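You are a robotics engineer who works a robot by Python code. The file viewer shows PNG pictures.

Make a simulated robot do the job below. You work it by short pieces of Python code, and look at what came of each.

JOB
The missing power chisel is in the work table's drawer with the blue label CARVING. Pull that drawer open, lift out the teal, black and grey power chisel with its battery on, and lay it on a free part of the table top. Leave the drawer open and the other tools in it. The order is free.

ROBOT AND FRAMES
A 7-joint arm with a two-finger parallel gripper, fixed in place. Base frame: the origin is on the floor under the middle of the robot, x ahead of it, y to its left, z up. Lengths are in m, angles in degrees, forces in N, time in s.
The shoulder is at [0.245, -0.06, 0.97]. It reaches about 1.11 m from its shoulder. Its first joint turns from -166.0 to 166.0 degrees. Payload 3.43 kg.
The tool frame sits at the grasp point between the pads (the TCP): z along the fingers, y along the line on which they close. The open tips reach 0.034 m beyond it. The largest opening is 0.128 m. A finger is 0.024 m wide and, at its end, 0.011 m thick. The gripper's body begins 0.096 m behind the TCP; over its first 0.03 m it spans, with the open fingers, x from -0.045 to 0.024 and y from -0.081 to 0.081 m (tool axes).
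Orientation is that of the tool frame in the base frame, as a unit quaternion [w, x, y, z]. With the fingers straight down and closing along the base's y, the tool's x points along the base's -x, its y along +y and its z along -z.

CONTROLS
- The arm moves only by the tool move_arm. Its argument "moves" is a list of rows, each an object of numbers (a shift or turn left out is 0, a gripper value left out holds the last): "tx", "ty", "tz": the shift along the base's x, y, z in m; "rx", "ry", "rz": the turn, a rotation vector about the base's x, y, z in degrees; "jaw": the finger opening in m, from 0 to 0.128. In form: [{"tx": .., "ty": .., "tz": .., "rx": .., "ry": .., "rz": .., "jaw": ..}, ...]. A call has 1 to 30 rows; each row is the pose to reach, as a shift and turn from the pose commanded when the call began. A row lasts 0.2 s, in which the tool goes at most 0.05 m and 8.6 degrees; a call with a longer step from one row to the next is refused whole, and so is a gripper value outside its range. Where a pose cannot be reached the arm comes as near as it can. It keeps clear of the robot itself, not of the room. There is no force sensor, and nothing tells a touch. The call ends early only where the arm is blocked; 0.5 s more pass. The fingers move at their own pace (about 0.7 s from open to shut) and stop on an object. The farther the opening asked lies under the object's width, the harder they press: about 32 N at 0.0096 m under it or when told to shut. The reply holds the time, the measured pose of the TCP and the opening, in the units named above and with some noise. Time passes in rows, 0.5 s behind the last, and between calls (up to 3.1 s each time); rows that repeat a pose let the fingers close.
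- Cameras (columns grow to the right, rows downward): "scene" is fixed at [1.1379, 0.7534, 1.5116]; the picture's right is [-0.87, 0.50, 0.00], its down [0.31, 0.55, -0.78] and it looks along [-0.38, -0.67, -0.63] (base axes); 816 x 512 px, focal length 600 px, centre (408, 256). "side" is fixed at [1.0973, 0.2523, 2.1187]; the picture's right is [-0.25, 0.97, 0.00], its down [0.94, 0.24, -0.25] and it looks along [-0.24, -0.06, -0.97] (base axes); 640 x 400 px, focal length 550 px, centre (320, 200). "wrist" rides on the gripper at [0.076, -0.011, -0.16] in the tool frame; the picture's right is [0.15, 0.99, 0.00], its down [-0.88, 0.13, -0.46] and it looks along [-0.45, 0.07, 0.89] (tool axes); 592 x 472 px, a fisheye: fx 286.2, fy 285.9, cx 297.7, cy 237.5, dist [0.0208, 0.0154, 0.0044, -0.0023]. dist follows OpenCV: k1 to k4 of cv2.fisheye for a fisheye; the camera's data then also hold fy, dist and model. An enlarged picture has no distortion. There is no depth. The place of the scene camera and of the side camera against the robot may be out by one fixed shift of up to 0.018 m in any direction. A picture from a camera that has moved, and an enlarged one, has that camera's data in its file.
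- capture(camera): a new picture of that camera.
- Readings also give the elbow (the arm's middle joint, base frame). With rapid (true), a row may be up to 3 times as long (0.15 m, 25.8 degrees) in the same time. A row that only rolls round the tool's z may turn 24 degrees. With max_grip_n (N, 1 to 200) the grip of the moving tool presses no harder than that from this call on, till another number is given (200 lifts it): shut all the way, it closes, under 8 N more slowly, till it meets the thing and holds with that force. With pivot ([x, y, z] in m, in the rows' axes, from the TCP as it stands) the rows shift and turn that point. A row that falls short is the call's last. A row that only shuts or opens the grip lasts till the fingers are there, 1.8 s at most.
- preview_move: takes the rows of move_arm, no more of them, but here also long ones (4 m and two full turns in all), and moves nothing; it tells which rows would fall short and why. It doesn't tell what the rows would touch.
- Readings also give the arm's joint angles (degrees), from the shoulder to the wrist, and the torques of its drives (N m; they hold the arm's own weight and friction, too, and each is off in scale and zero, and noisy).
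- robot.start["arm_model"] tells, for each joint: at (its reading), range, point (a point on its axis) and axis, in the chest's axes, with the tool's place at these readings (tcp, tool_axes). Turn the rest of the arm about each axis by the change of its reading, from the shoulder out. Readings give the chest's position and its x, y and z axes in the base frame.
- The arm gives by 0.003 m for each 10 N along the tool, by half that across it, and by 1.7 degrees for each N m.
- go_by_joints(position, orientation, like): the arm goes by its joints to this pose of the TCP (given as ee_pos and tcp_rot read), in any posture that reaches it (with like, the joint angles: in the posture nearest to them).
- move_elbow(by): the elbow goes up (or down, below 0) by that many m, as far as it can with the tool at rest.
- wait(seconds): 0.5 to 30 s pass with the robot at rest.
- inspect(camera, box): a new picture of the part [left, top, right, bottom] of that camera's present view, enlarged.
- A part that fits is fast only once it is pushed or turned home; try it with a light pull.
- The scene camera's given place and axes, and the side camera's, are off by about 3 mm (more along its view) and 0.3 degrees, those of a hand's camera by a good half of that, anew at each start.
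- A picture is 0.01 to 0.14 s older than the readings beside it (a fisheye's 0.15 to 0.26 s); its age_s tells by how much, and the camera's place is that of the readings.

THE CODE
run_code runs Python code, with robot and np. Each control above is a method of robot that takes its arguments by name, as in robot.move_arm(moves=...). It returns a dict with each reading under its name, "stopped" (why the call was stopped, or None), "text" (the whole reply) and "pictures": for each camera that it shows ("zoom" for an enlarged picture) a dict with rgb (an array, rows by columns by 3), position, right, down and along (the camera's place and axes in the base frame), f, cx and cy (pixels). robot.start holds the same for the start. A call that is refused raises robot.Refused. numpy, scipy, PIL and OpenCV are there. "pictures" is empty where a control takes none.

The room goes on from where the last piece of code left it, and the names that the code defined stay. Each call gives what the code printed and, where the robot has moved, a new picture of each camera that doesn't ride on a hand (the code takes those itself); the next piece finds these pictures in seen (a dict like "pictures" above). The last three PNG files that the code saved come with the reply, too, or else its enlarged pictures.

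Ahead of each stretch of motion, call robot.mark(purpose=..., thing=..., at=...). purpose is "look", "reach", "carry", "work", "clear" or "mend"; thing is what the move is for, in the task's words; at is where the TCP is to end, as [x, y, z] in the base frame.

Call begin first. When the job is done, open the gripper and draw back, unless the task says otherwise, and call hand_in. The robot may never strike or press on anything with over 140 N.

Request:
begin()

```text
The code runs in /workdir/runs/start0.
time: 0.0
ee_pos: [0.6197, -0.0971, 1.1495]
tcp_rot: [-0.001, 0.0, 1.0, 0.001]
width: 0.128
joint angles: [5.5, -11.4, -0.4, 109.6, -0.1, 81.1, -5.8]
joint torques: [-0.26, -12.82, -0.49, -7.16, 0.04, 0.09, 0.03]
elbow: [0.1941, -0.0548, 1.4253]
chest position: [0.2588, -0.0001, 0.9668]
chest axes: [[0.9999, 0.0002, -0.0137], [-0.0002, 1.0, 0.0], [0.0137, 0.0, 0.9999]]
at 0 s; pictures: scene, side
```

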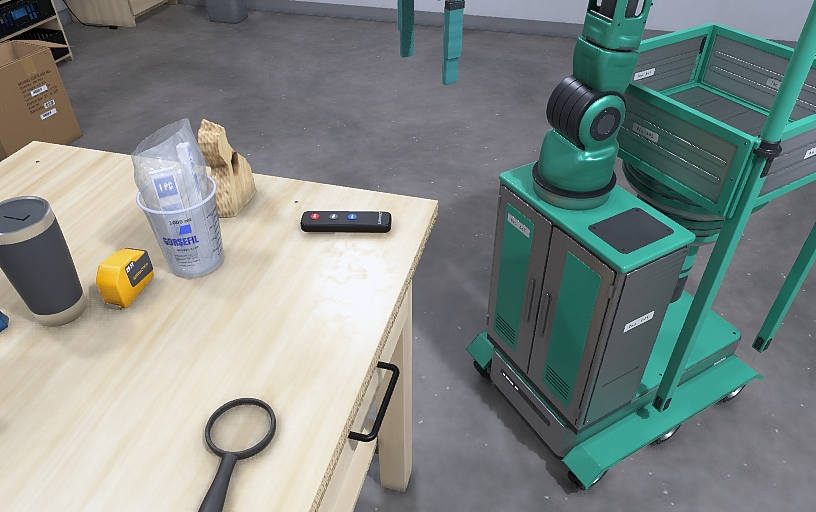

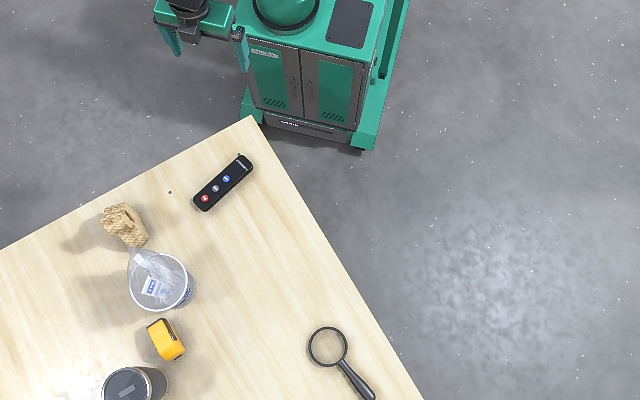

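```python
import numpy as np, cv2
from PIL import Image
print({k:(v if k not in('pictures',) else list(v.keys())) for k,v in robot.start.items()})
for k,v in robot.start['pictures'].items():
    print(k,{a:b for a,b in v.items() if a!='rgb'})
w=robot.capture(camera='wrist')
print({a:b for a,b in w['pictures']['wrist'].items() if a!='rgb'})
Image.fromarray(w['pictures']['wrist']['rgb']).save('w0.png')
z=robot.inspect(camera='scene',box=[280,300,480,512])
Image.fromarray(z['pictures']['zoom']['rgb']).save('z0.png')
print({a:b for a,b in z['pictures']['zoom'].items() if a!='rgb'})
```

```text
{'stopped': None, 'text': 'time: 0.0\nee_pos: [0.6197, -0.0971, 1.1495]\ntcp_rot: [-0.001, 0.0, 1.0, 0.001]\nwidth: 0.128\njoint angles: [5.5, -11.4, -0.4, 109.6, -0.1, 81.1, -5.8]\njoint torques: [-0.26, -12.82, -0.49, -7.16, 0.04, 0.09, 0.03]\nelbow: [0.1941, -0.0548, 1.4253]\nchest position: [0.2588, -0.0001, 0.9668]\nchest axes: [[0.9999, 0.0002, -0.0137], [-0.0002, 1.0, 0.0], [0.0137, 0.0, 0.9999]]', 'time': 0.0, 'ee_pos': [0.6197, -0.0971, 1.1495], 'tcp_rot': [-0.001, 0.0, 1.0, 0.001], 'width': 0.128, 'joint angles': [5.5, -11.4, -0.4, 109.6, -0.1, 81.1, -5.8], 'joint torques': [-0.26, -12.82, -0.49, -7.16, 0.04, 0.09, 0.03], 'elbow': [0.1941, -0.0548, 1.4253], 'chest position': [0.2588, -0.0001, 0.9668], 'chest axes': [[0.9999, 0.0002, -0.0137], [-0.0002, 1.0, 0.0], [0.0137, 0.0, 0.9999]], 'pictures': ['scene', 'wrist', 'side'], 'arm_model': {'at': [5.48, -11.41, -0.35, 109.58, -0.06, 81.11, -5.79], 'range': [[-164.0, 164.0], [-84.0, 118.0], [-147.0, 147.0], [2.0, 147.0], [-84.0, 84.0], [-115.0, 115.0], [-172.0, 172.0]], 'point': [[-0.0112, -0.06, -0.1465], [-0.0133, -0.06, 0.0035], [-0.0421, -0.0574, 0.1371], [-0.0689, -0.0555, 0.4577], [0.2501, -0.0881, 0.4579], [0.3352, -0.0966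, 0.4468], [0.337, -0.0966, 0.3768]], 'axis': [[0.0137, 0.0, -0.9999], [0.0955, 0.9954, 0.0013], [-0.2104, 0.0189, 0.9774], [0.1016, 0.9948, 0.0026], [-0.1276, 0.0156, -0.9917], [0.1004, 0.9949, 0.0027], [0.0263, 0.0001, -0.9997]], 'slides': [False, False, False, False, False, False, False], 'tcp': [0.3418, -0.0966, 0.1959], 'tool_axes': [[-0.9997, -0.0003, -0.0263], [-0.0003, 1.0, 0.0001], [0.0263, 0.0001, -0.9997]]}}
scene {'position': array([1.1379, 0.7534, 1.5116]), 'right': array([-0.8685,  0.4957,  0.    ]), 'down': array([ 0.3128,  0.548 , -0.7758]), 'along': array([-0.3846, -0.6738, -0.631 ]), 'f': 599.7, 'cx': 408.0, 'cy': 256.0, 'age_s': 0.05}
wrist {'position': array([ 0.5435, -0.1084,  1.3086]), 'right': array([-1.481e-01,  9.890e-01,  2.000e-04]), 'down': array([0.8809, 0.1318, 0.4545]), 'along': array([ 0.4495,  0.0675, -0.8908]), 'f': 286.2, 'cx': 297.7, 'cy': 237.5, 'fy': 285.9, 'dist': array([ 0.0208,  0.0154,  0.0044, -0.0023]), 'model': 'fisheye', 'age_s': 0.227}
side {'position': array([1.0973, 0.2523, 2.1187]), 'right': array([-0.2505,  0.9681,  0.    ]), 'down': array([ 0.9368,  0.2424, -0.2523]), 'along': array([-0.2443, -0.0632, -0.9676]), 'f': 549.5, 'cx': 320.0, 'cy': 200.0, 'age_s': 0.074}
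{'position': array([ 0.5435, -0.1084,  1.3086]), 'right': array([-1.481e-01,  9.890e-01,  2.000e-04]), 'down': array([0.8809, 0.1318, 0.4545]), 'along': array([ 0.4495,  0.0675, -0.8908]), 'f': 286.2, 'cx': 297.7, 'cy': 237.5, 'fy': 285.9, 'dist': array([ 0.0208,  0.0154,  0.0044, -0.0023]), 'model': 'fisheye', 'age_s': 0.227}
{'position': array([1.1379, 0.7534, 1.5116]), 'right': array([-0.8685,  0.4957,  0.    ]), 'down': array([ 0.3128,  0.548 , -0.7758]), 'along': array([-0.3846, -0.6738, -0.631 ]), 'f': 1448.3, 'cx': 475.6, 'cy': -106.3, 'age_s': 0.05}
at 0 s; pictures: w0.png, z0.png
```

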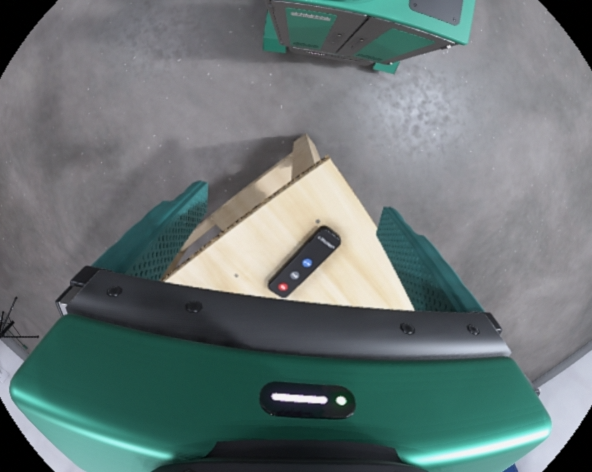

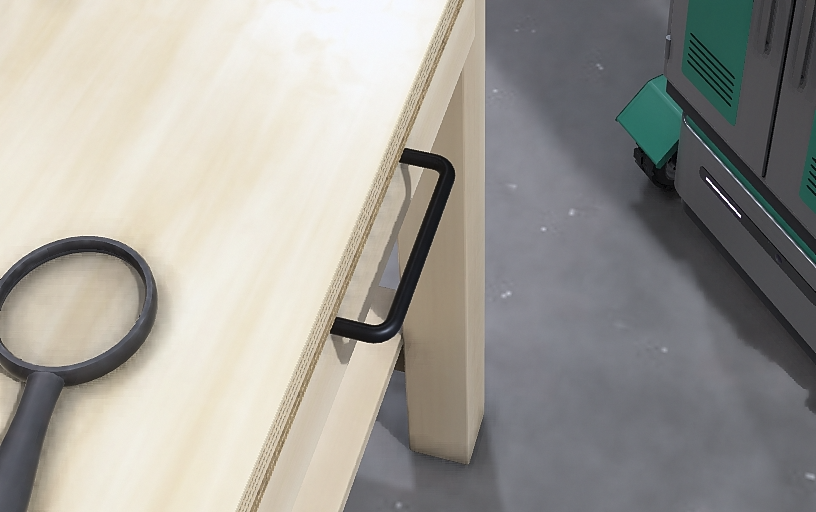

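```python
def ray(c,u,v):
    x=(u-c['cx'])/c['f']; y=(v-c['cy'])/c.get('fy',c['f'])
    if c.get('model')=='fisheye':
        p=cv2.fisheye.undistortPoints(np.array([[[x,y]]],float),np.eye(3),np.array(c['dist'],float))[0,0]
        x,y=p
    d=c['right']*x+c['down']*y+c['along']
    return np.array(c['position']),d/np.linalg.norm(d)
def tri(*obs):
    A=np.zeros((3,3));b=np.zeros(3)
    R=[ray(*o) for o in obs]
    for p,d in R:
        M=np.eye(3)-np.outer(d,d);A+=M;b+=M@p
    X=np.linalg.solve(A,b)
    return X.round(4),[round(float(np.linalg.norm(np.cross(X-p,d))),4) for p,d in R]
def onz(c,u,v,z):
    p,d=ray(c,u,v); return p+d*(z-p[2])/d[2]
def onplane(c,u,v,p0,n):
    p,d=ray(c,u,v); return p+d*np.dot(p0-p,n)/np.dot(d,n)
def proj(c,X):
    q=np.array(X)-c['position']; x,y,zz=q@c['right'],q@c['down'],q@c['along']
    if c.get('model')=='fisheye':
        r=np.hypot(x,y); th=np.arctan2(r,zz); k=c['dist']
        td=th*(1+k[0]*th**2+k[1]*th**4+k[2]*th**6+k[3]*th**8)
        return np.array([c['cx']+c['f']*td*x/r, c['cy']+c['fy']*td*y/r])
    return np.array([c['cx']+c['f']*x/zz,c['cy']+c['f']*y/zz])
S0=robot.start['pictures']['scene'];D0=robot.start['pictures']['side'];W0=w['pictures']['wrist']
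print(tri((S0,438,201),(D0,251,115)), tri((S0,438,201),(W0,329,156)),tri((D0,251,115),(W0,329,156)))
print('red btn',tri((S0,315,216),(D0,205,198)),tri((S0,315,216),(D0,205,198),(W0,283,287)))
print('blue btn',tri((S0,352,216),(D0,226,178)),tri((S0,352,216),(D0,226,178),(W0,307,263)))
def zoom(cam,box,name):
    z=robot.inspect(camera=cam,box=box)['pictures']['zoom']
    Image.fromarray(z['rgb']).save(name); return z
zs=zoom('scene',[320,340,430,460],'z1.png')
zw=zoom('wrist',[160,110,400,300],'z2.png')
zd=zoom('side',[200,80,440,400],'z3.png')
```

```text
(array([ 0.6163, -0.046 ,  0.8716]), [0.0005, 0.0005]) (array([ 0.6166, -0.0476,  0.8711]), [0.0016, 0.0016]) (array([ 0.6172, -0.0474,  0.8708]), [0.0013, 0.0013])
red btn (array([ 0.8497, -0.0854,  0.8944]), [0.0003, 0.0003]) (array([ 0.851 , -0.086 ,  0.8963]), [0.0024, 0.0013, 0.0035])
blue btn (array([ 0.792 , -0.0527,  0.8945]), [0.0003, 0.0003]) (array([ 0.7939, -0.0526,  0.897 ]), [0.0022, 0.0016, 0.0033])
at 0 s; pictures: z1.png, z2.png, z3.png
```

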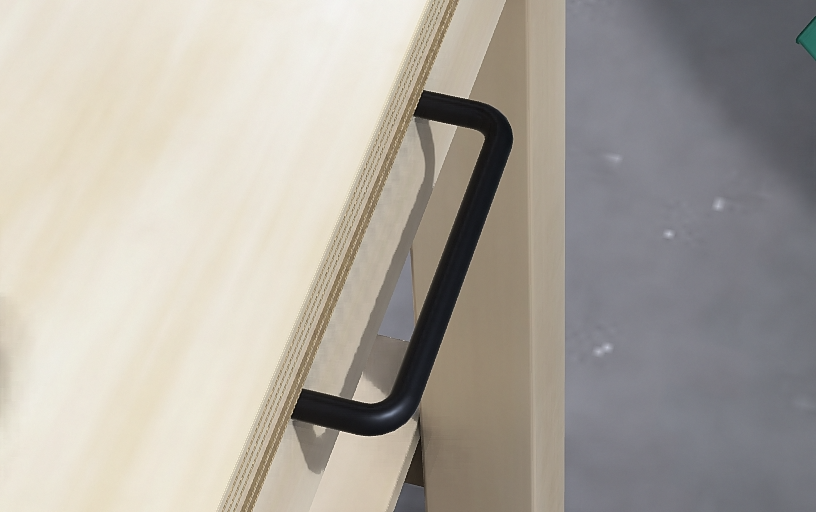

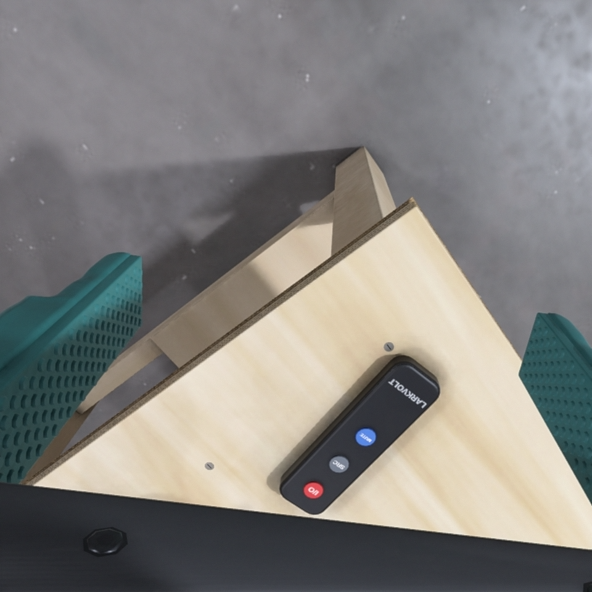

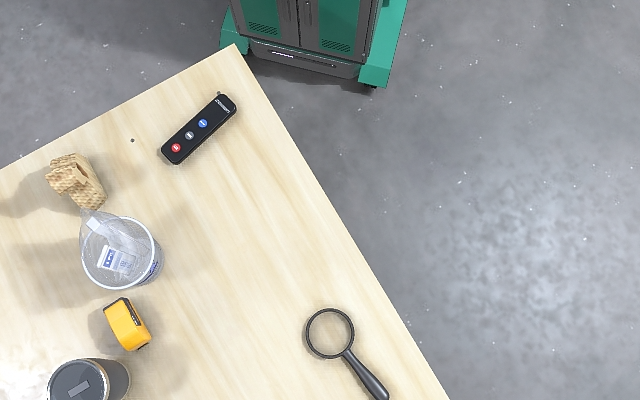

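```python
ZT=0.872
C=np.array([0.6165,-0.0465,ZT])
for c,pts in((S0,[(438,201),(400,288),(350,410),(310,511)]),(D0,[(251,115),(424,399),(0,250)])):
    for p in pts: print(p,onz(c,*p,ZT).round(4))
a=onz(D0,424,399,ZT)-onz(D0,251,115,ZT); e=a/np.linalg.norm(a); n=np.array([-e[1],e[0],0])
print(e,n,np.degrees(np.arctan2(e[1],e[0])))
def T(X): 
    q=np.array(X)-C; return np.array([q@e,q@n,X[2]]).round(4)
print('cams',T(S0['position']),T(D0['position']))
for zz in (0.84,0.82,0.80,0.78,0.76,0.74):
    print(zz,[T(onz(zs,*p,zz)) for p in [(420,103),(497,125),(395,418),(298,404)]])
```

```text
(438, 201) [ 0.6161 -0.0455  0.872 ]
(400, 288) [0.799 0.134 0.872]
(350, 410) [0.9682 0.3058 0.872 ]
(310, 511) [1.0649 0.4061 0.872 ]
(251, 115) [ 0.617  -0.0461  0.872 ]
(424, 399) [1.1533 0.4969 0.872 ]
(0, 250) [ 1.0807 -0.509   0.872 ]
[7.02668057e-01 7.11517816e-01 2.90926160e-16] [-0.71151782  0.70266806  0.        ] 45.358543563958285
cams [0.9355 0.1911 1.5116] [ 0.5504 -0.1321  2.1187]
0.84 [array([3.895e-01, 2.000e-04, 8.400e-01]), array([0.392 , 0.0281, 0.84  ]), array([0.5098, 0.0294, 0.84  ]), array([ 5.127e-01, -6.000e-04,  8.400e-01])]
0.82 [array([ 0.3732, -0.0055,  0.82  ]), array([0.3758, 0.0233, 0.82  ]), array([0.4971, 0.0246, 0.82  ]), array([ 0.5001, -0.0063,  0.82  ])]
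0.8 [array([ 0.357 , -0.0112,  0.8   ]), array([0.3596, 0.0184, 0.8   ]), array([0.4845, 0.0198, 0.8   ]), array([ 0.4875, -0.012 ,  0.8   ])]
0.78 [array([ 0.3407, -0.0169,  0.78  ]), array([0.3435, 0.0136, 0.78  ]), array([0.4718, 0.015 , 0.78  ]), array([ 0.475 , -0.0178,  0.78  ])]
0.76 [array([ 0.3244, -0.0226,  0.76  ]), array([0.3273, 0.0087, 0.76  ]), array([0.4591, 0.0101, 0.76  ]), array([ 0.4624, -0.0235,  0.76  ])]
0.74 [array([ 0.3082, -0.0283,  0.74  ]), array([0.3111, 0.0039, 0.74  ]), array([0.4464, 0.0053, 0.74  ]), array([ 0.4498, -0.0292,  0.74  ])]
at 0 s; pictures: none, as the robot has not moved
```

```python
from scipy.spatial.transform import Rotation as Rot, Slerp
Z=np.array([0,0,1.])
def B(s,nn,z): 
    p=C+s*e+nn*n; return np.array([p[0],p[1],z])
def Rtilt(t):
    t=np.radians(t); zt=-np.cos(t)*Z-np.sin(t)*n; y=np.cos(t)*n-np.sin(t)*Z
    return Rot.from_matrix(np.column_stack([np.cross(y,zt),y,zt]))
def q2R(q): return Rot.from_quat([q[1],q[2],q[3],q[0]])
cmd={'p':np.array(robot.start['ee_pos']),'R':q2R(robot.start['tcp_rot']),'jaw':0.128}
def row(p,R,jaw=None):
    d=p-cmd['p']; r=(R*cmd['R'].inv()).as_rotvec(degrees=True)
    o=dict(tx=float(d[0]),ty=float(d[1]),tz=float(d[2]),rx=float(r[0]),ry=float(r[1]),rz=float(r[2]))
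    if jaw is not None:o['jaw']=float(jaw)
    return o
def pv(poses):
    r=robot.preview_move(moves=[row(p,R) for p,R in poses]); return r['text']
for t in (45,55,70):
    R=Rtilt(t); zt=R.as_matrix()[:,2]; h=B(0.42,0.018,0.80)
    print(t,pv([(h-0.17*zt,R),(h-0.015*zt,R),(h-0.015*zt+0.2*n,R),(h-0.015*zt+0.4*n,R)]))
```

```text
45 every row is in reach
55 every row is in reach
70 every row is in reach
at 0 s; pictures: scene, side
```

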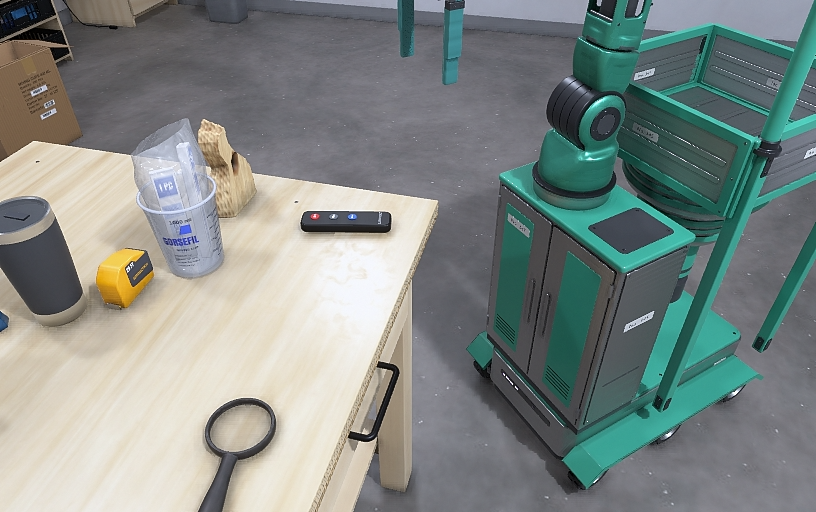

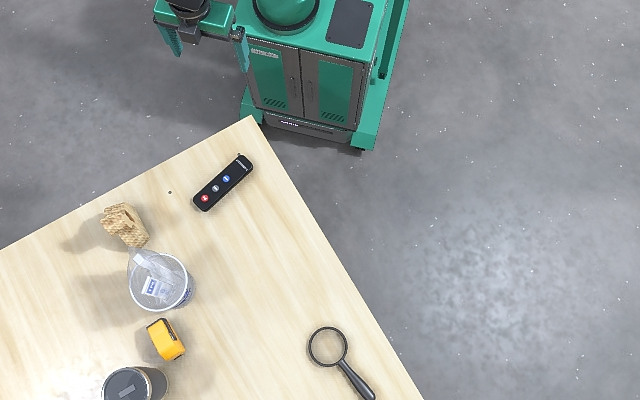

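```python
from scipy.interpolate import CubicSpline, PchipInterpolator
def plan(wps,vmax=0.04,wmax=7.0,jaw=None,ease=True,minrows=2):
    # wps: list of (p,R); smooth path from the commanded pose
    P=[cmd['p']]+[np.array(p,float) for p,_ in wps]; Rs=[cmd['R']]+[R for _,R in wps]
    L=[0]
    for i in range(1,len(P)):
        L.append(L[-1]+max(np.linalg.norm(P[i]-P[i-1])/vmax,np.degrees((Rs[i]*Rs[i-1].inv()).magnitude())/wmax,1e-3))
    L=np.array(L); fp=PchipInterpolator(L,np.array(P)) if len(P)>2 else (lambda s:P[0]+(P[1]-P[0])*s/L[-1])
    fr=Slerp(L,Rot.concatenate(Rs))
    N=max(minrows,int(np.ceil(L[-1]))+(2 if ease else 0))
    while True:
        v=np.ones(N)
        if ease and N>=4:
            v[0]=v[-1]=0.4; v[1]=v[-2]=0.8
        s=np.minimum(np.cumsum(v)/v.sum()*L[-1],L[-1])
        poses=[(np.array(fp(x)),fr(x)) for x in s]
        pp=[(cmd['p'],cmd['R'])]+poses
        ok=all(np.linalg.norm(pp[i+1][0]-pp[i][0])<=0.0495 and np.degrees((pp[i+1][1]*pp[i][1].inv()).magnitude())<=8.5 for i in range(N))
        if ok: break
        N+=1
    jw=[None]*N
    if jaw is not None: jw=[jaw]*N if np.isscalar(jaw) else jaw(N)
    return [(p,R,j) for (p,R),j in zip(poses,jw)]
last=None
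def show(r):
    print('stopped:',r['stopped'],'| t',r['time'],'ee',r['ee_pos'],'T',T(r['ee_pos']),'w',r['width'])
    print(' err',(np.array(r['ee_pos'])-cmd['p']).round(4),(q2R(r['tcp_rot'])*cmd['R'].inv()).as_rotvec(degrees=True).round(2))
    print(' q',r['joint angles'],'\n tq',r['joint torques'],'elbow',r['elbow'])
def run(path,**kw):
    global last
    assert len(path)<=30,len(path)
    r=robot.move_arm(moves=[row(*x) for x in path],**kw)
    cmd['p'],cmd['R']=path[-1][0],path[-1][1]
    last=r; show(r)
    if r['stopped']: print(r['text'])
    return r
def wrist(name):
    c=robot.capture(camera='wrist')['pictures']['wrist']; Image.fromarray(c['rgb']).resize((1184,944),Image.LANCZOS).save(name); return c
R=Rtilt(60); zt=R.as_matrix()[:,2]; h=B(0.42,0.018,0.80)
pre=h-0.15*zt
mid=B(0.20,0.09,1.04)
path=plan([(pre,R)],jaw=lambda N:[None]*(N//2)+[0.06]*(N-N//2))
print(len(path)); print([T(p) for p,_,_ in path])
print(robot.preview_move(moves=[row(*x) for x in path])['text'])
robot.mark(purpose='reach',thing='handle of the drawer with the blue label CARVING',at=pre.tolist())
r=run(path)
W1=wrist('w1.png')
```

```text
17
[array([-0.022 , -0.033 ,  1.1424]), array([ 0.0016, -0.0234,  1.1281]), array([ 0.0311, -0.0113,  1.1103]), array([6.0500e-02, 8.0000e-04, 1.0925e+00]), array([0.09  , 0.0128, 1.0746]), array([0.1195, 0.0249, 1.0568]), array([0.1489, 0.0369, 1.039 ]), array([0.1784, 0.049 , 1.0212]), array([0.2079, 0.0611, 1.0033]), array([0.2373, 0.0731, 0.9855]), array([0.2668, 0.0852, 0.9677]), array([0.2962, 0.0972, 0.9499]), array([0.3257, 0.1093, 0.932 ]), array([0.3552, 0.1214, 0.9142]), array([0.3846, 0.1334, 0.8964]), array([0.4082, 0.1431, 0.8821]), array([0.42  , 0.1479, 0.875 ])]
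every row is in reach
stopped: None | t 4.6 ee [0.8033, 0.3571, 0.8745] T [0.4184 0.1507 0.8745] w 0.0598
 err [-0.0031  0.0008 -0.0005] [-0.   -0.06  0.21]
 q [-69.3, 56.4, -13.1, 76.0, 71.3, 39.6, -38.0] 
 tq [-0.35, -53.04, -3.96, -5.08, 1.92, -0.81, -0.04] elbow [0.395, 0.3136, 1.1922]
at 5 s; pictures: scene, side, w1.png
```

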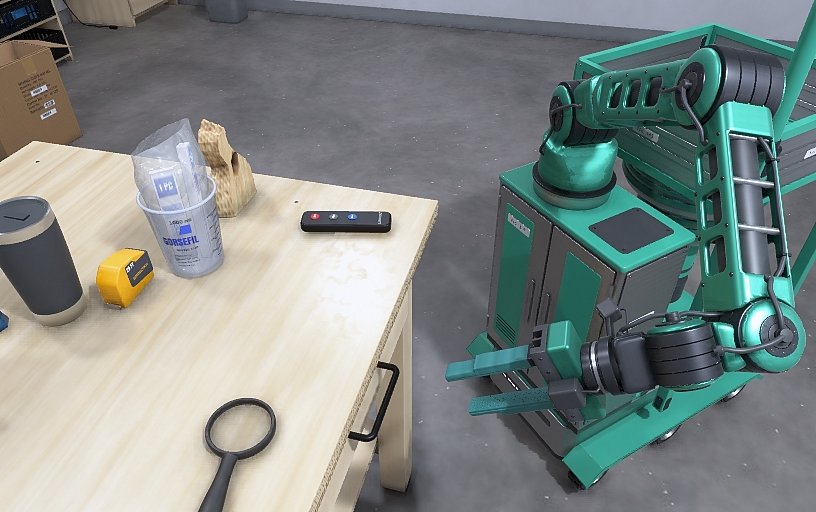

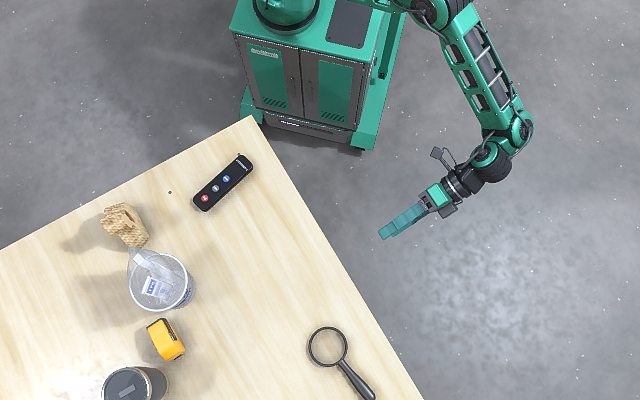

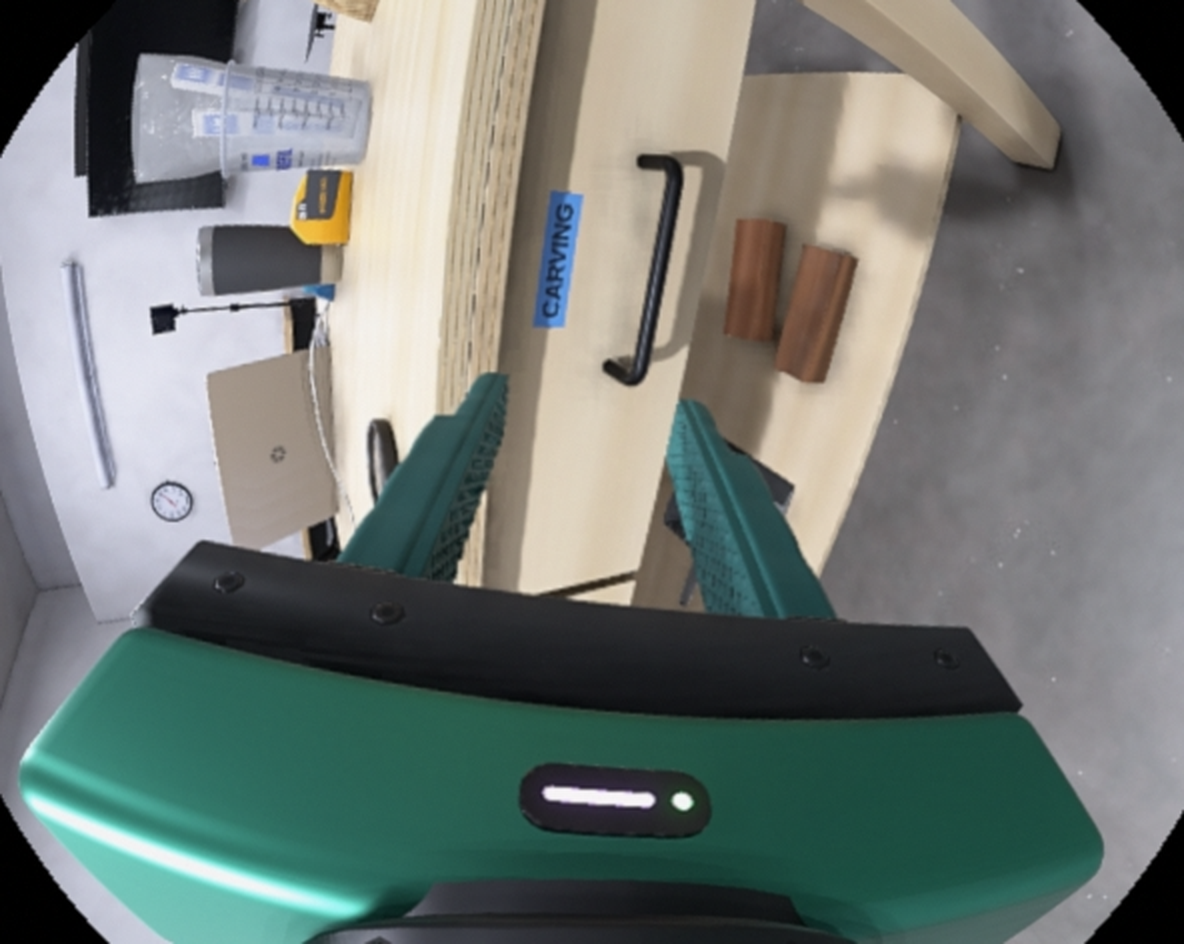

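```python
zw1=zoom('wrist',[240,60,380,210],'z1.png')
print({a:b for a,b in zw1.items() if a!='rgb'},zw1['rgb'].shape)
zs1=zoom('scene',[430,300,600,440],'z2.png')
zd1=zoom('side',[360,170,470,260],'z3.png')
```

```text
{'position': array([0.6543, 0.3962, 0.9647]), 'right': array([-0.4546,  0.2438, -0.8567]), 'down': array([0.2883, 0.9504, 0.1175]), 'along': array([ 0.8427, -0.1935, -0.5023]), 'f': 939.1, 'cx': 246.7, 'cy': 682.5, 'age_s': 0.233} (592, 592, 3)
at 5 s; pictures: z1.png, z2.png, z3.png
```

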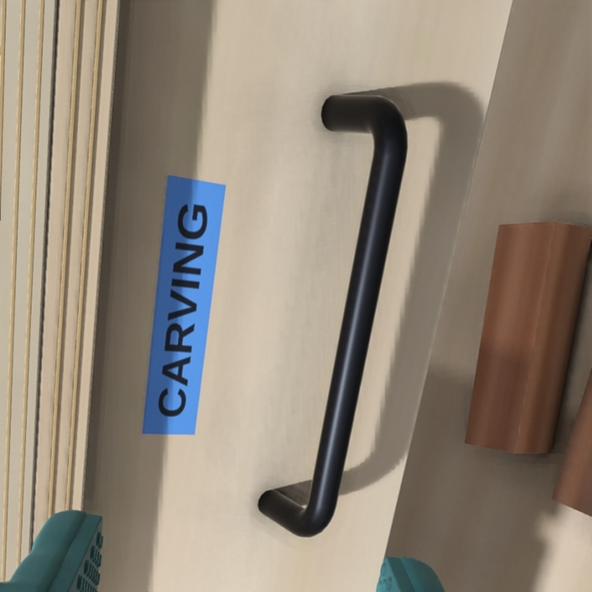

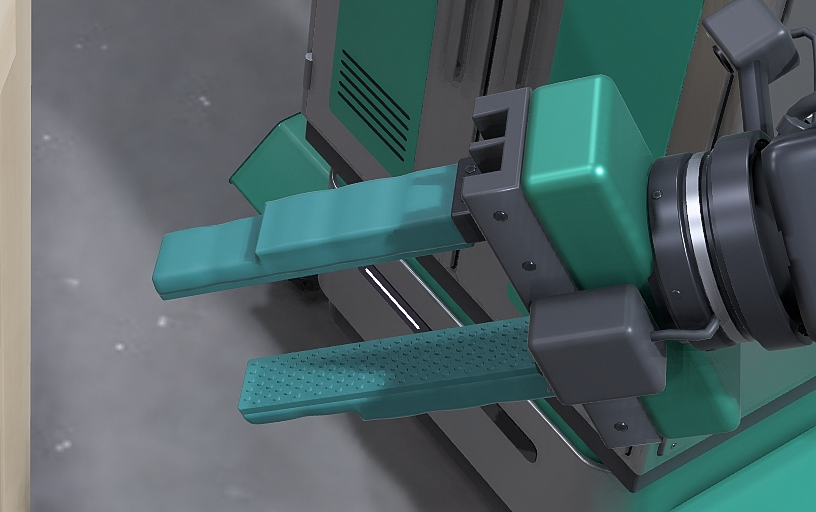

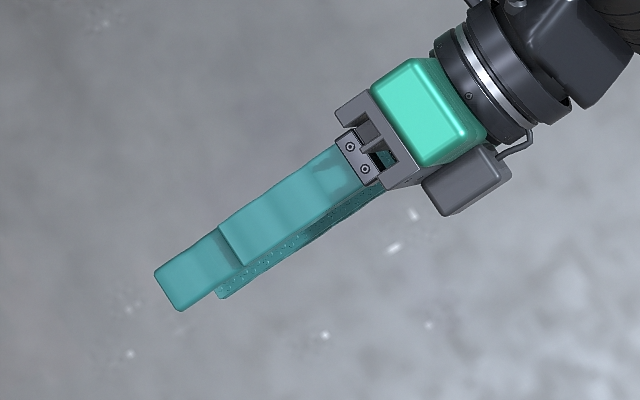

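```python
def toolpt(r,v): return np.array(r['ee_pos'])+q2R(r['tcp_rot']).apply(v)
for nm,v in dict(up_out_cam=[.012,-.041,.034],up_out_far=[-.012,-.041,.034],up_in_far=[-.012,-.03,.034],lo_in_cam=[.012,.03,.034],lo_in_far=[-.012,.03,.034],lo_out_far=[-.012,.041,.034]).items():
    X=toolpt(last,v); print(nm,proj(zs1,X).round(),proj(zd1,X).round(),proj(zw1,X).round())
X1,er=tri((zs,500,120),(zw1,393,113)); print(T(X1),er)
X2,er=tri((zs,394,425),(zw1,313,526)); print(T(X2),er)
for p in [(388,165),(362,300),(326,490)]:
    print([T(onplane(zw1,*p,B(0,nn,0),n)) for nn in (0.010,0.015,0.02)])
for p in [(327,113),(266,502)]:
    print('post',T(onz(zw1,*p,X1[2])))
```

```text
up_out_cam [150. 228.] [145. 279.] [ 65. 513.]
up_out_far [136. 278.] [170. 318.] [ 59. 616.]
up_in_far [150. 298.] [177. 316.] [107. 622.]
lo_in_cam [235. 353.] [189. 267.] [390. 559.]
lo_in_far [223. 404.] [214. 305.] [368. 657.]
lo_out_far [236. 422.] [220. 303.] [415. 663.]
[0.3136 0.0051 0.7514] [0.0034, 0.0034]
[0.4521 0.0052 0.7513] [0.0046, 0.0046]
[array([0.3261, 0.01  , 0.7564]), array([0.3263, 0.015 , 0.7602]), array([0.3266, 0.02  , 0.764 ])]
[array([0.3665, 0.01  , 0.7566]), array([0.3661, 0.015 , 0.7604]), array([0.3656, 0.02  , 0.7642])]
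[array([0.4326, 0.01  , 0.7565]), array([0.431 , 0.015 , 0.7603]), array([0.4293, 0.02  , 0.7641])]
post [ 0.3116 -0.037   0.7514]
post [ 0.4526 -0.036   0.7514]
at 5 s; pictures: none, as the robot has not moved
```

```python
from scipy.optimize import least_squares
r1=last
known=[('scene',zs1,[.012,-.041,.034],(163,235)),('scene',zs1,[-.012,-.041,.034],(152,282)),('scene',zs1,[-.012,-.03,.034],(162,300)),('scene',zs1,[.012,.03,.034],(246,358)),('scene',zs1,[-.012,.03,.034],(238,407)),('scene',zs1,[-.012,.041,.034],(247,424)),
('side',zd1,[.012,-.041,.034],(152,272)),('side',zd1,[-.012,-.041,.034],(178,312))]
pts={'corner':[('scene',S0,(438,201)),('side',D0,(251,115)),('wrist',zw,(412,199))],
'red':[('scene',S0,(315,216)),('side',D0,(205,198)),('wrist',zw,(314,490))],
'blue':[('scene',S0,(352,216)),('side',D0,(226,178)),('wrist',zw,(366,437))],
'screw':[('scene',S0,(296,201.5)),('side',D0,(170,192)),('wrist',zw,(209,466))],
'h1':[('scene',zs,(500,120)),('wrist',zw1,(393,113))],'h2':[('scene',zs,(394,425)),('wrist',zw1,(313,526))]}
def adj(c,x):
    c=dict(c); c['position']=c['position']+x[:3]; Rr=Rot.from_rotvec(x[3:6])
    for k in('right','down','along'): c[k]=Rr.apply(c[k])
    return c
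names=list(pts)
def perp(c,uv,X):
    p,d=ray(c,*uv); return np.cross(X-p,d)
def res(x):
    sh=x[:3]; A={'scene':np.r_[sh+x[3:6],x[6:9]],'side':np.r_[sh+x[9:12],x[12:15]],'wrist':np.zeros(6)}
    o=[sh/0.01,x[3:6]/0.003,x[6:9]/0.004,x[9:12]/0.003,x[12:15]/0.004]
    for cam,c,v,uv in known: o.append(perp(adj(c,A[cam]),uv,toolpt(r1,v))/0.002)
    for i,k in enumerate(names):
        for cam,c,uv in pts[k]: o.append(perp(adj(c,A[cam]),uv,x[15+3*i:18+3*i])/0.0018)
    return np.concatenate(o)
x0=np.r_[np.zeros(15),np.concatenate([tri(*[(c,*uv) for _,c,uv in pts[k]])[0] for k in names])]
sol=least_squares(res,x0); x=sol.x
ADJ={'scene':np.r_[x[:3]+x[3:6],x[6:9]],'side':np.r_[x[:3]+x[9:12],x[12:15]]}
print(ADJ,sol.cost)
for i,k in enumerate(names): print(k,x[15+3*i:18+3*i].round(4),T(x[15+3*i:18+3*i]))
Sa=adj(S0,ADJ['scene']);Da=adj(D0,ADJ['side'])
zt_=x[17]
print([T(onz(Sa,*p,zt_)) for p in [(438,201),(400,288),(350,410),(310,511)]],[T(onz(Da,*p,zt_)) for p in [(251,115),(424,399),(0,250)]])
```

```text
{'scene': array([ 0.00346829, -0.00276142,  0.00095326, -0.0020844 , -0.0011756 ,
       -0.00124559]), 'side': array([ 3.74535451e-03, -2.55127103e-03,  1.00341335e-03, -5.42870707e-04,
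        8.01939234e-05, -1.17203226e-03])} 4.79408448452058
corner [ 0.6186 -0.05    0.8721] [-0.001  -0.004   0.8721]
red [ 0.8533 -0.0876  0.8977] [ 0.1371 -0.1973  0.8977]
blue [ 0.7961 -0.0543  0.8985] [ 0.1207 -0.1333  0.8985]
screw [ 0.8563 -0.1767  0.8781] [ 0.0758 -0.2621  0.8781]
h1 [0.8359 0.1752 0.7489] [ 3.119e-01 -3.000e-04  7.489e-01]
h2 [0.9338 0.2755 0.75  ] [4.52e-01 5.00e-04 7.50e-01]
[array([-0.0026, -0.0043,  0.8721]), array([ 0.2545, -0.0086,  0.8721]), array([ 0.4965, -0.0085,  0.8721]), array([ 0.6362, -0.007 ,  0.8721])] [array([ 5.000e-04, -4.200e-03,  8.721e-01]), array([ 0.7644, -0.0051,  0.8721]), array([-0.0039, -0.6601,  0.8721])]
at 5 s; pictures: none, as the robot has not moved
```

```python
bar=B(0.382,0.001,0.750)
R=Rtilt(60); zt=R.as_matrix()[:,2]
g=bar-0.016*zt
robot.mark(purpose='reach',thing='handle of the drawer with the blue label CARVING',at=g.tolist())
path=plan([(g-0.07*zt,R),(g,R)],vmax=0.033,jaw=0.042)
print([T(p) for p,_,_ in path])
r=run(path)
W2=wrist('w2.png')
zs2=zoom('scene',[320,340,470,470],'z2.png')
print(proj(W2,bar)*2)
```

```text
[array([0.4144, 0.1419, 0.8654]), array([0.4047, 0.1287, 0.8472]), array([0.395 , 0.1105, 0.8261]), array([0.3873, 0.0911, 0.8068]), array([0.3808, 0.0712, 0.7895]), array([0.379 , 0.0474, 0.7741]), array([0.3806, 0.0259, 0.763 ]), array([0.382 , 0.0149, 0.758 ])]
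stopped: None | t 6.7 ee [0.8706, 0.2359, 0.7586] T [0.3795 0.0176 0.7586] w 0.0417
 err [-0.0037  0.0002  0.0006] [-0.06  0.08  0.25]
 q [-56.5, 59.3, -8.9, 89.7, 59.5, 23.1, -23.2] 
 tq [-0.59, -53.01, -2.63, -4.08, 2.44, -0.65, 0.02] elbow [0.4787, 0.2775, 1.1655]
[587.66458502 442.25854356]
at 7 s; pictures: scene, side, w2.png, z2.png
```

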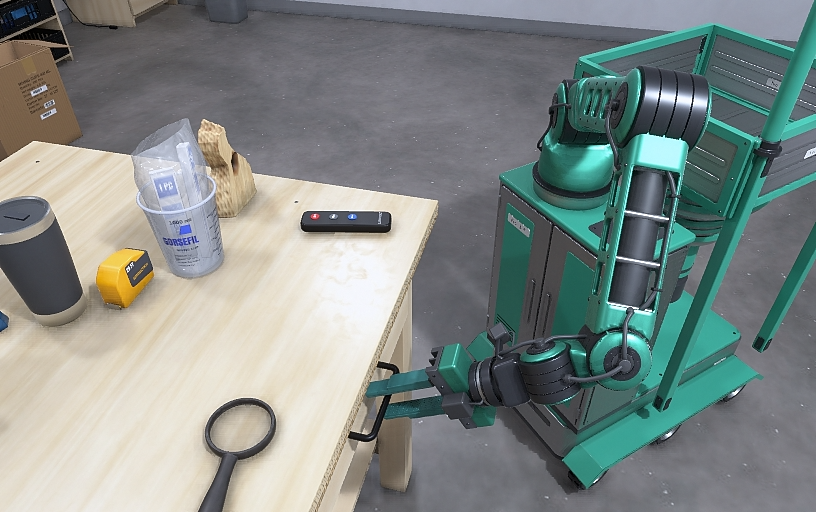

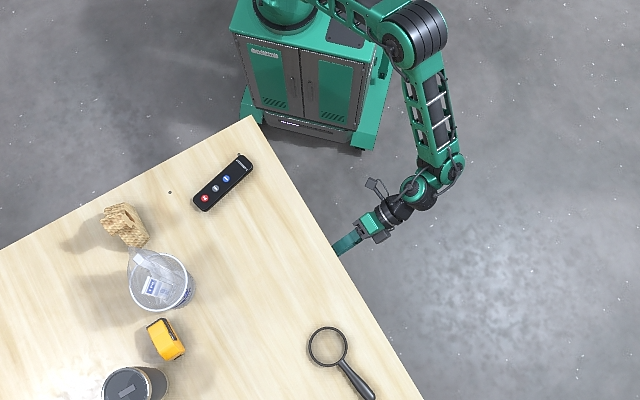

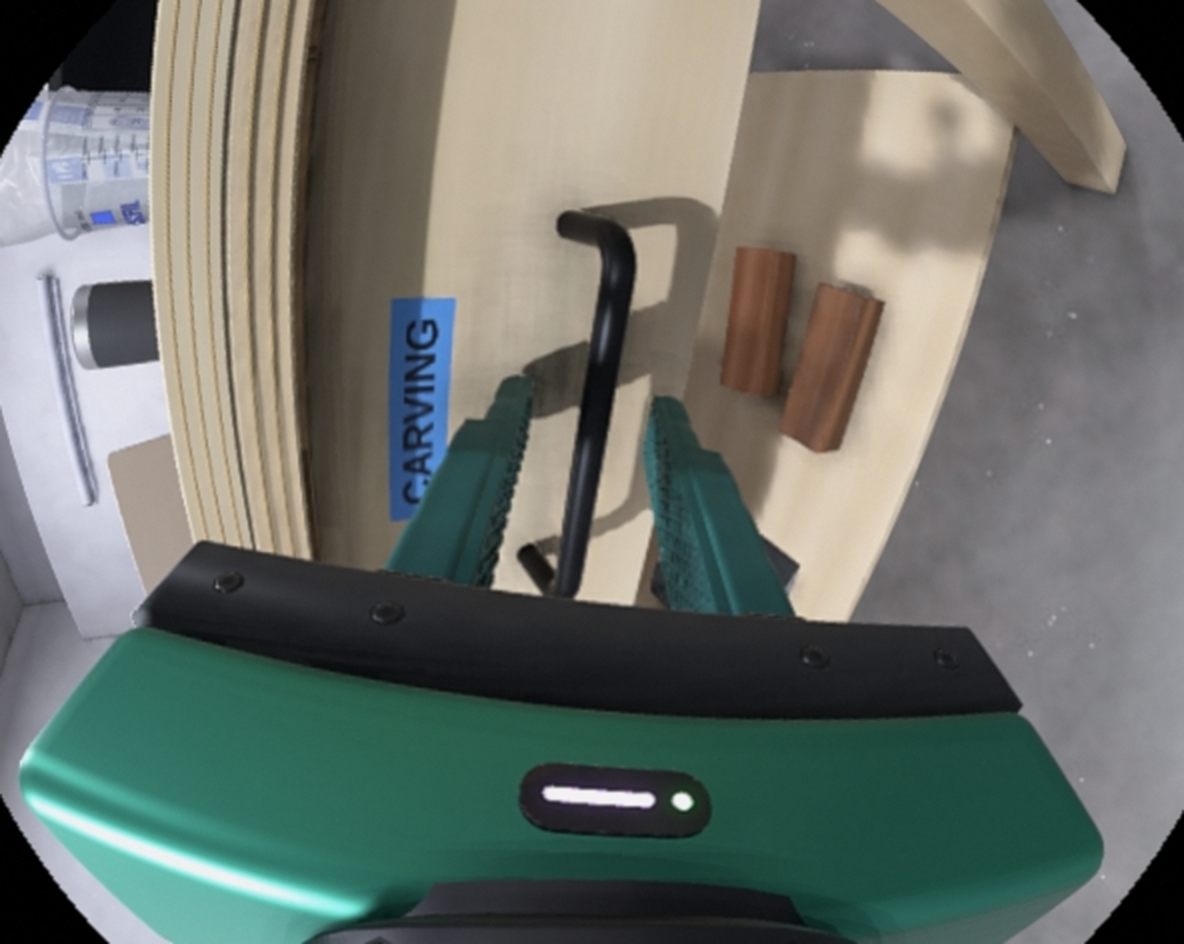

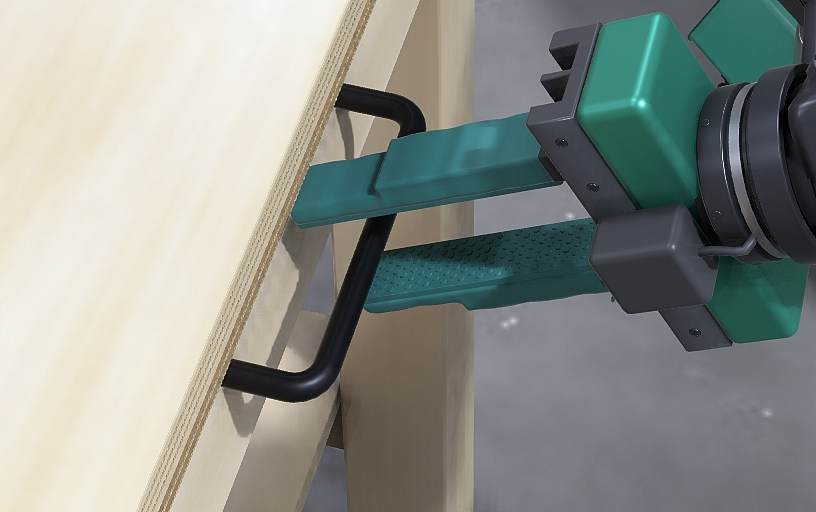

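```python
print('bar end',T(tri((zw1,393,113),(W2,619/2,232/2))[0]),'post',T(tri((zw1,327,113),(W2,564/2,224/2))[0]))
robot.mark(purpose='work',thing='pull open the drawer with the blue label CARVING',at=(g+0.24*n).tolist())
r=run([(g,R,0.0)])
assert 0.005<r['width']<0.016
path=plan([(g+0.24*n,R)],vmax=0.02)
r=run(path)
W3=wrist('w3.png')
```

```text
bar end [3.111e-01 7.000e-04 7.511e-01] post [ 0.3121 -0.0358  0.7514]
stopped: None | t 7.7 ee [0.8712, 0.2362, 0.7576] T [0.3801 0.0174 0.7576] w 0.0108
 err [-0.0031  0.0005 -0.0004] [0.04 0.23 0.18]
 q [-56.5, 59.2, -8.8, 89.9, 59.4, 23.1, -23.1] 
 tq [-0.47, -55.12, -3.77, -4.43, 2.95, -1.82, 0.09] elbow [0.4774, 0.28, 1.1664]
stopped: None | t 10.9 ee [0.7021, 0.4043, 0.7563] T [0.3809 0.2559 0.7563] w 0.0108
 err [-0.0015 -0.0001 -0.0017] [-0.03  0.29 -0.17]
 q [-77.1, 65.4, -10.2, 77.2, 70.7, 43.7, -24.4] 
 tq [-2.55, -58.84, -3.03, -4.81, 2.83, -0.55, -0.13] elbow [0.3494, 0.3593, 1.1238]
at 11 s; pictures: scene, side, w3.png
```

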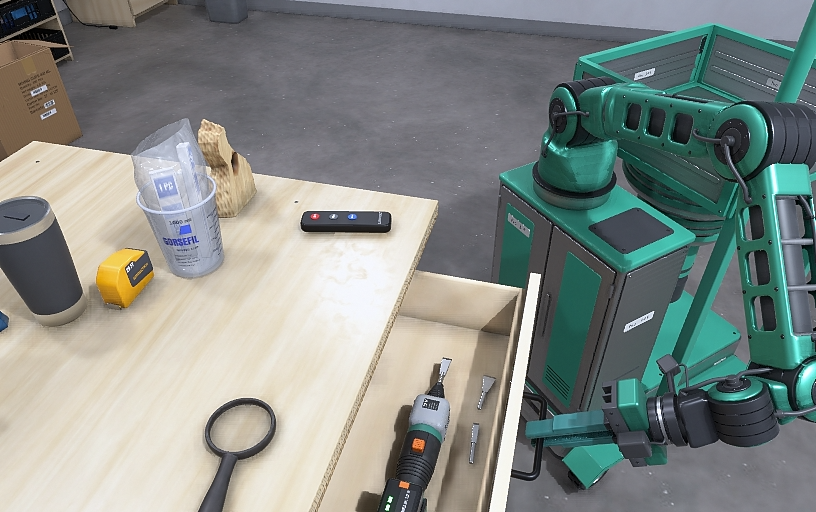

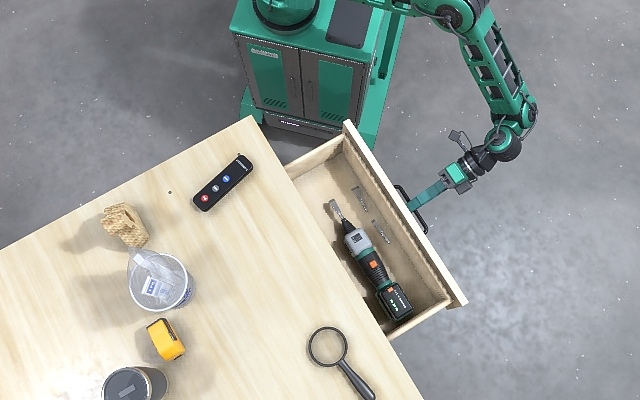

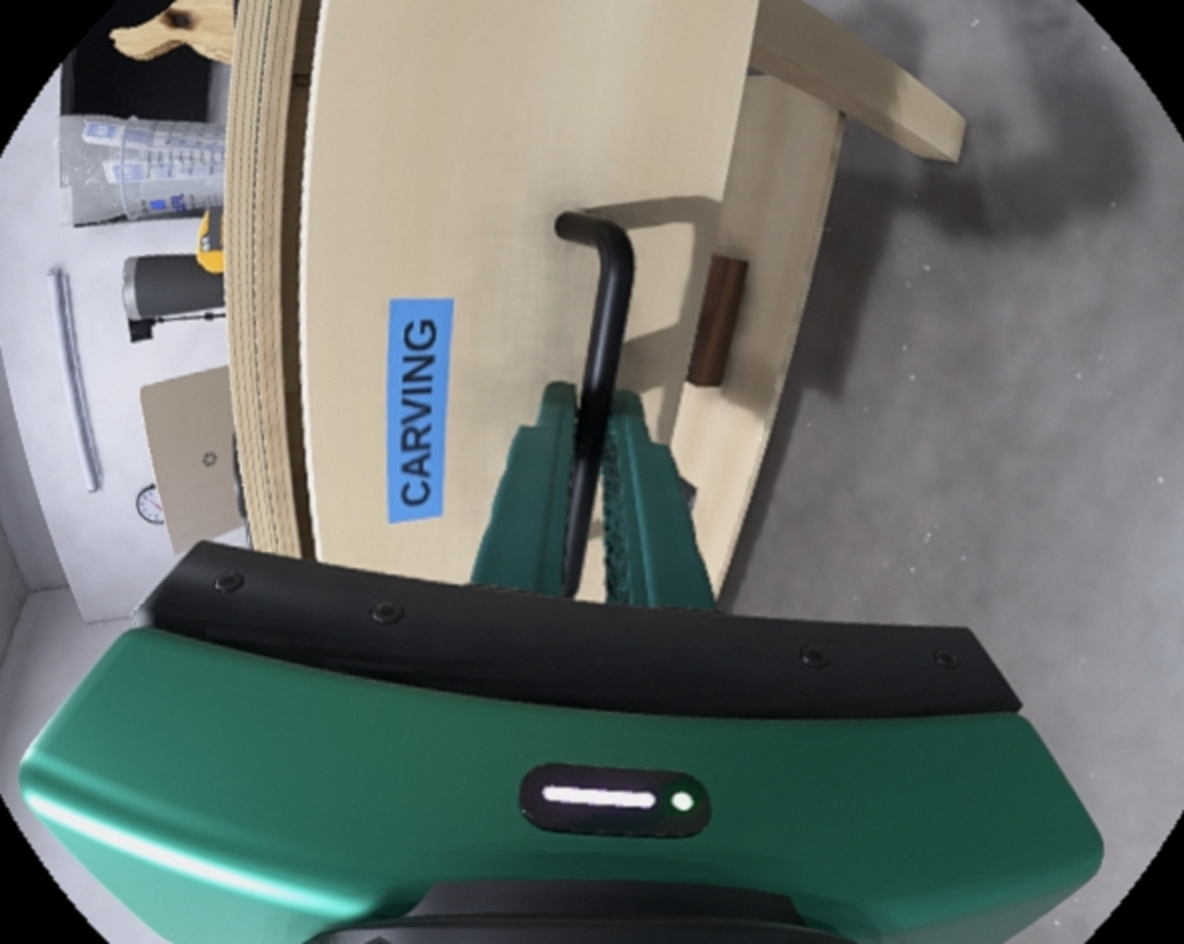

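```python
zs3=adj(zoom('scene',[330,340,560,512],'z1.png'),ADJ['scene'])
zd3=adj(zoom('side',[300,185,450,335],'z2.png'),ADJ['side'])
zs3b=adj(zoom('scene',[370,385,470,512],'z3.png'),ADJ['scene'])
```

```text
at 11 s; pictures: z1.png, z2.png, z3.png
```

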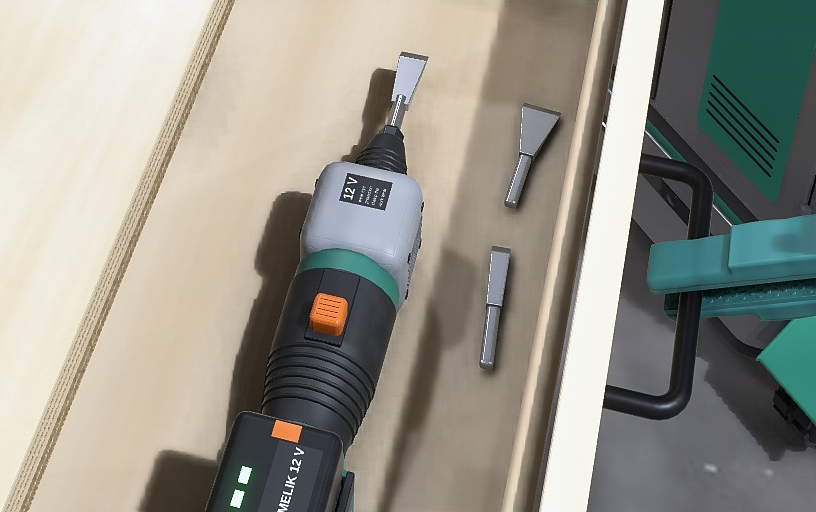

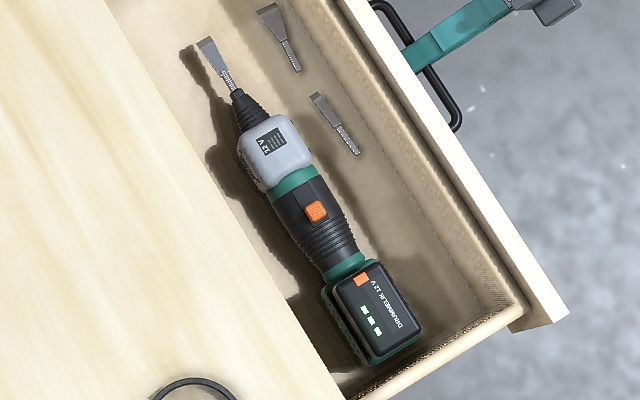

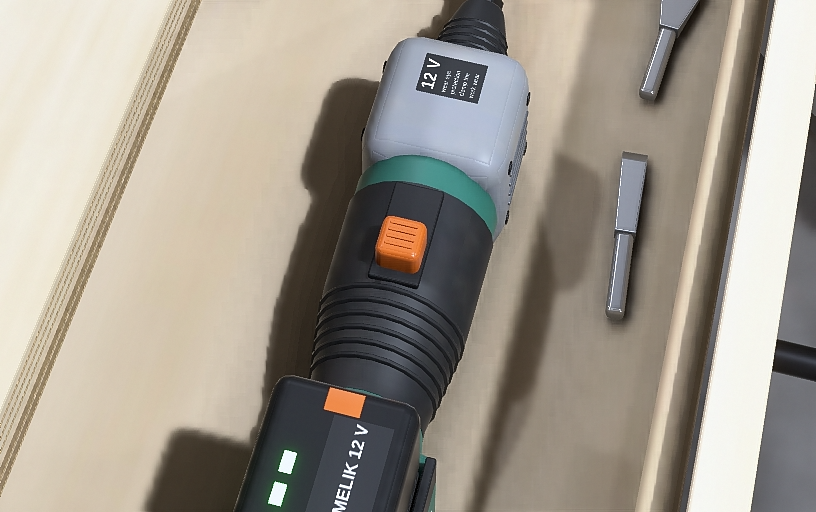

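```python
F={'switch':((329,311),(316,211)),'label':((366,192),(271,142)),'latch':((287,431),(362,280)),'led1':((245,474),(365,310)),'led2':((237,498),(371,321)),
'tipL':((402,52),(196,44)),'tipR':((428,56),(211,37)),'nose':((393,130),(237,93)),'b1tipL':((524,104),(256,12)),'b1tipR':((561,112),(275,3)),'b1end':((510,206),(299,70)),'b2end':((486,368),(358,154)),'b2tip':((501,248),(315,94))}
for k,(a,b) in F.items():
    X,er=tri((zs3,*a),(zd3,*b)); print(k,T(X),er)
zd3b=adj(zoom('side',[335,215,425,330],'z2.png'),ADJ['side'])
print(zd3b['rgb'].shape)
Sd=adj(seen['scene'],ADJ['scene']);Dd=adj(seen['side'],ADJ['side'])
X,er=tri((Sd,541,275),(Dd,349,120));print('front corner',T(X),er)
X,er=tri((Sd,522,289),(Dd,343,135));print('side corner',T(X),er)
for p in [(468,303),(451,300),(389,338)]: print(T(onz(Dd,*p,0.82)))
```

```text
switch [0.4564 0.0732 0.7683] [0.0, 0.0]
label [0.3788 0.0732 0.7603] [0.0002, 0.0002]
latch [0.5316 0.0728 0.7869] [0.0002, 0.0002]
led1 [0.5555 0.0606 0.7869] [0.0001, 0.0001]
led2 [0.5664 0.0601 0.7861] [0.0002, 0.0002]
tipL [0.2543 0.0664 0.7286] [0.0, 0.0]
tipR [0.2566 0.082  0.7323] [0.0001, 0.0001]
nose [0.3181 0.0744 0.7372] [0.0005, 0.0005]
b1tipL [0.2511 0.1391 0.7013] [0.0002, 0.0002]
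b1tipR [0.2532 0.1604 0.703 ] [0.0001, 0.0001]
b1end [0.3245 0.1436 0.7024] [0.0007, 0.0007]
b2end [0.4258 0.1482 0.703 ] [0.0004, 0.0004]
b2tip [0.3536 0.1437 0.7039] [0.0008, 0.0008]
(400, 640, 3)
front corner [0.1223 0.2054 0.8353] [0.0011, 0.0011]
side corner [0.1416 0.1772 0.8132] [0.0016, 0.0016]
[0.6499 0.2056 0.82  ]
[0.6239 0.1755 0.82  ]
[0.6219 0.0048 0.82  ]
at 11 s; pictures: z2.png
```

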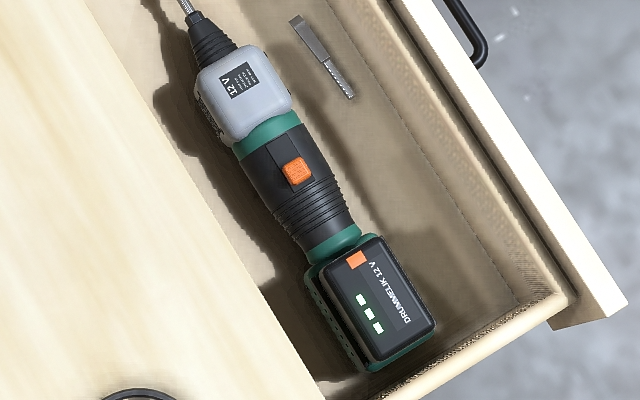

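```python
def ortho(c,z,s0,s1,n0,n1,res,name,grid=0.05):
    ss=np.arange(s0,s1,res); nn=np.arange(n1,n0,-res)
    SS,NN=np.meshgrid(ss,nn)
    X=C[None,None]+SS[...,None]*e+NN[...,None]*n; X[...,2]=z
    q=X-c['position']; x,y,zz=q@c['right'],q@c['down'],q@c['along']
    if c.get('model')=='fisheye':
        r=np.hypot(x,y); th=np.arctan2(r,zz); k=c['dist']; td=th*(1+k[0]*th**2+k[1]*th**4+k[2]*th**6+k[3]*th**8)
        u=c['cx']+c['f']*td*x/r; v=c['cy']+c['fy']*td*y/r
    else: u=c['cx']+c['f']*x/zz; v=c['cy']+c['f']*y/zz
    im=cv2.remap(np.ascontiguousarray(c['rgb']),u.astype(np.float32),v.astype(np.float32),cv2.INTER_CUBIC)
    ov=im.copy()
    for s in np.arange(np.ceil(s0/grid)*grid,s1,grid):
        a=int(round((s-s0)/res)); cv2.line(ov,(a,0),(a,im.shape[0]),(255,0,0),1); cv2.putText(im,'%.2f'%s,(a+2,12),0,0.4,(255,0,0),1)
    for s in np.arange(np.ceil(n0/grid)*grid,n1,grid):
        a=int(round((n1-s)/res)); cv2.line(ov,(0,a),(im.shape[1],a),(255,0,0),1); cv2.putText(im,'%.2f'%s,(2,a-2),0,0.4,(255,0,0),1)
    im=cv2.addWeighted(im,0.7,ov,0.3,0)
    Image.fromarray(im).save(name)
ortho(zd3,0.731,0.23,0.65,-0.01,0.2,0.0004,'o1.png',grid=0.02)
ortho(Dd,0.872,-0.05,0.85,-0.55,0.1,0.001,'o2.png')
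ortho(Sd,0.872,-0.05,0.85,-0.55,0.1,0.001,'o3.png')
```

```text
at 11 s; pictures: o1.png, o2.png, o3.png
```

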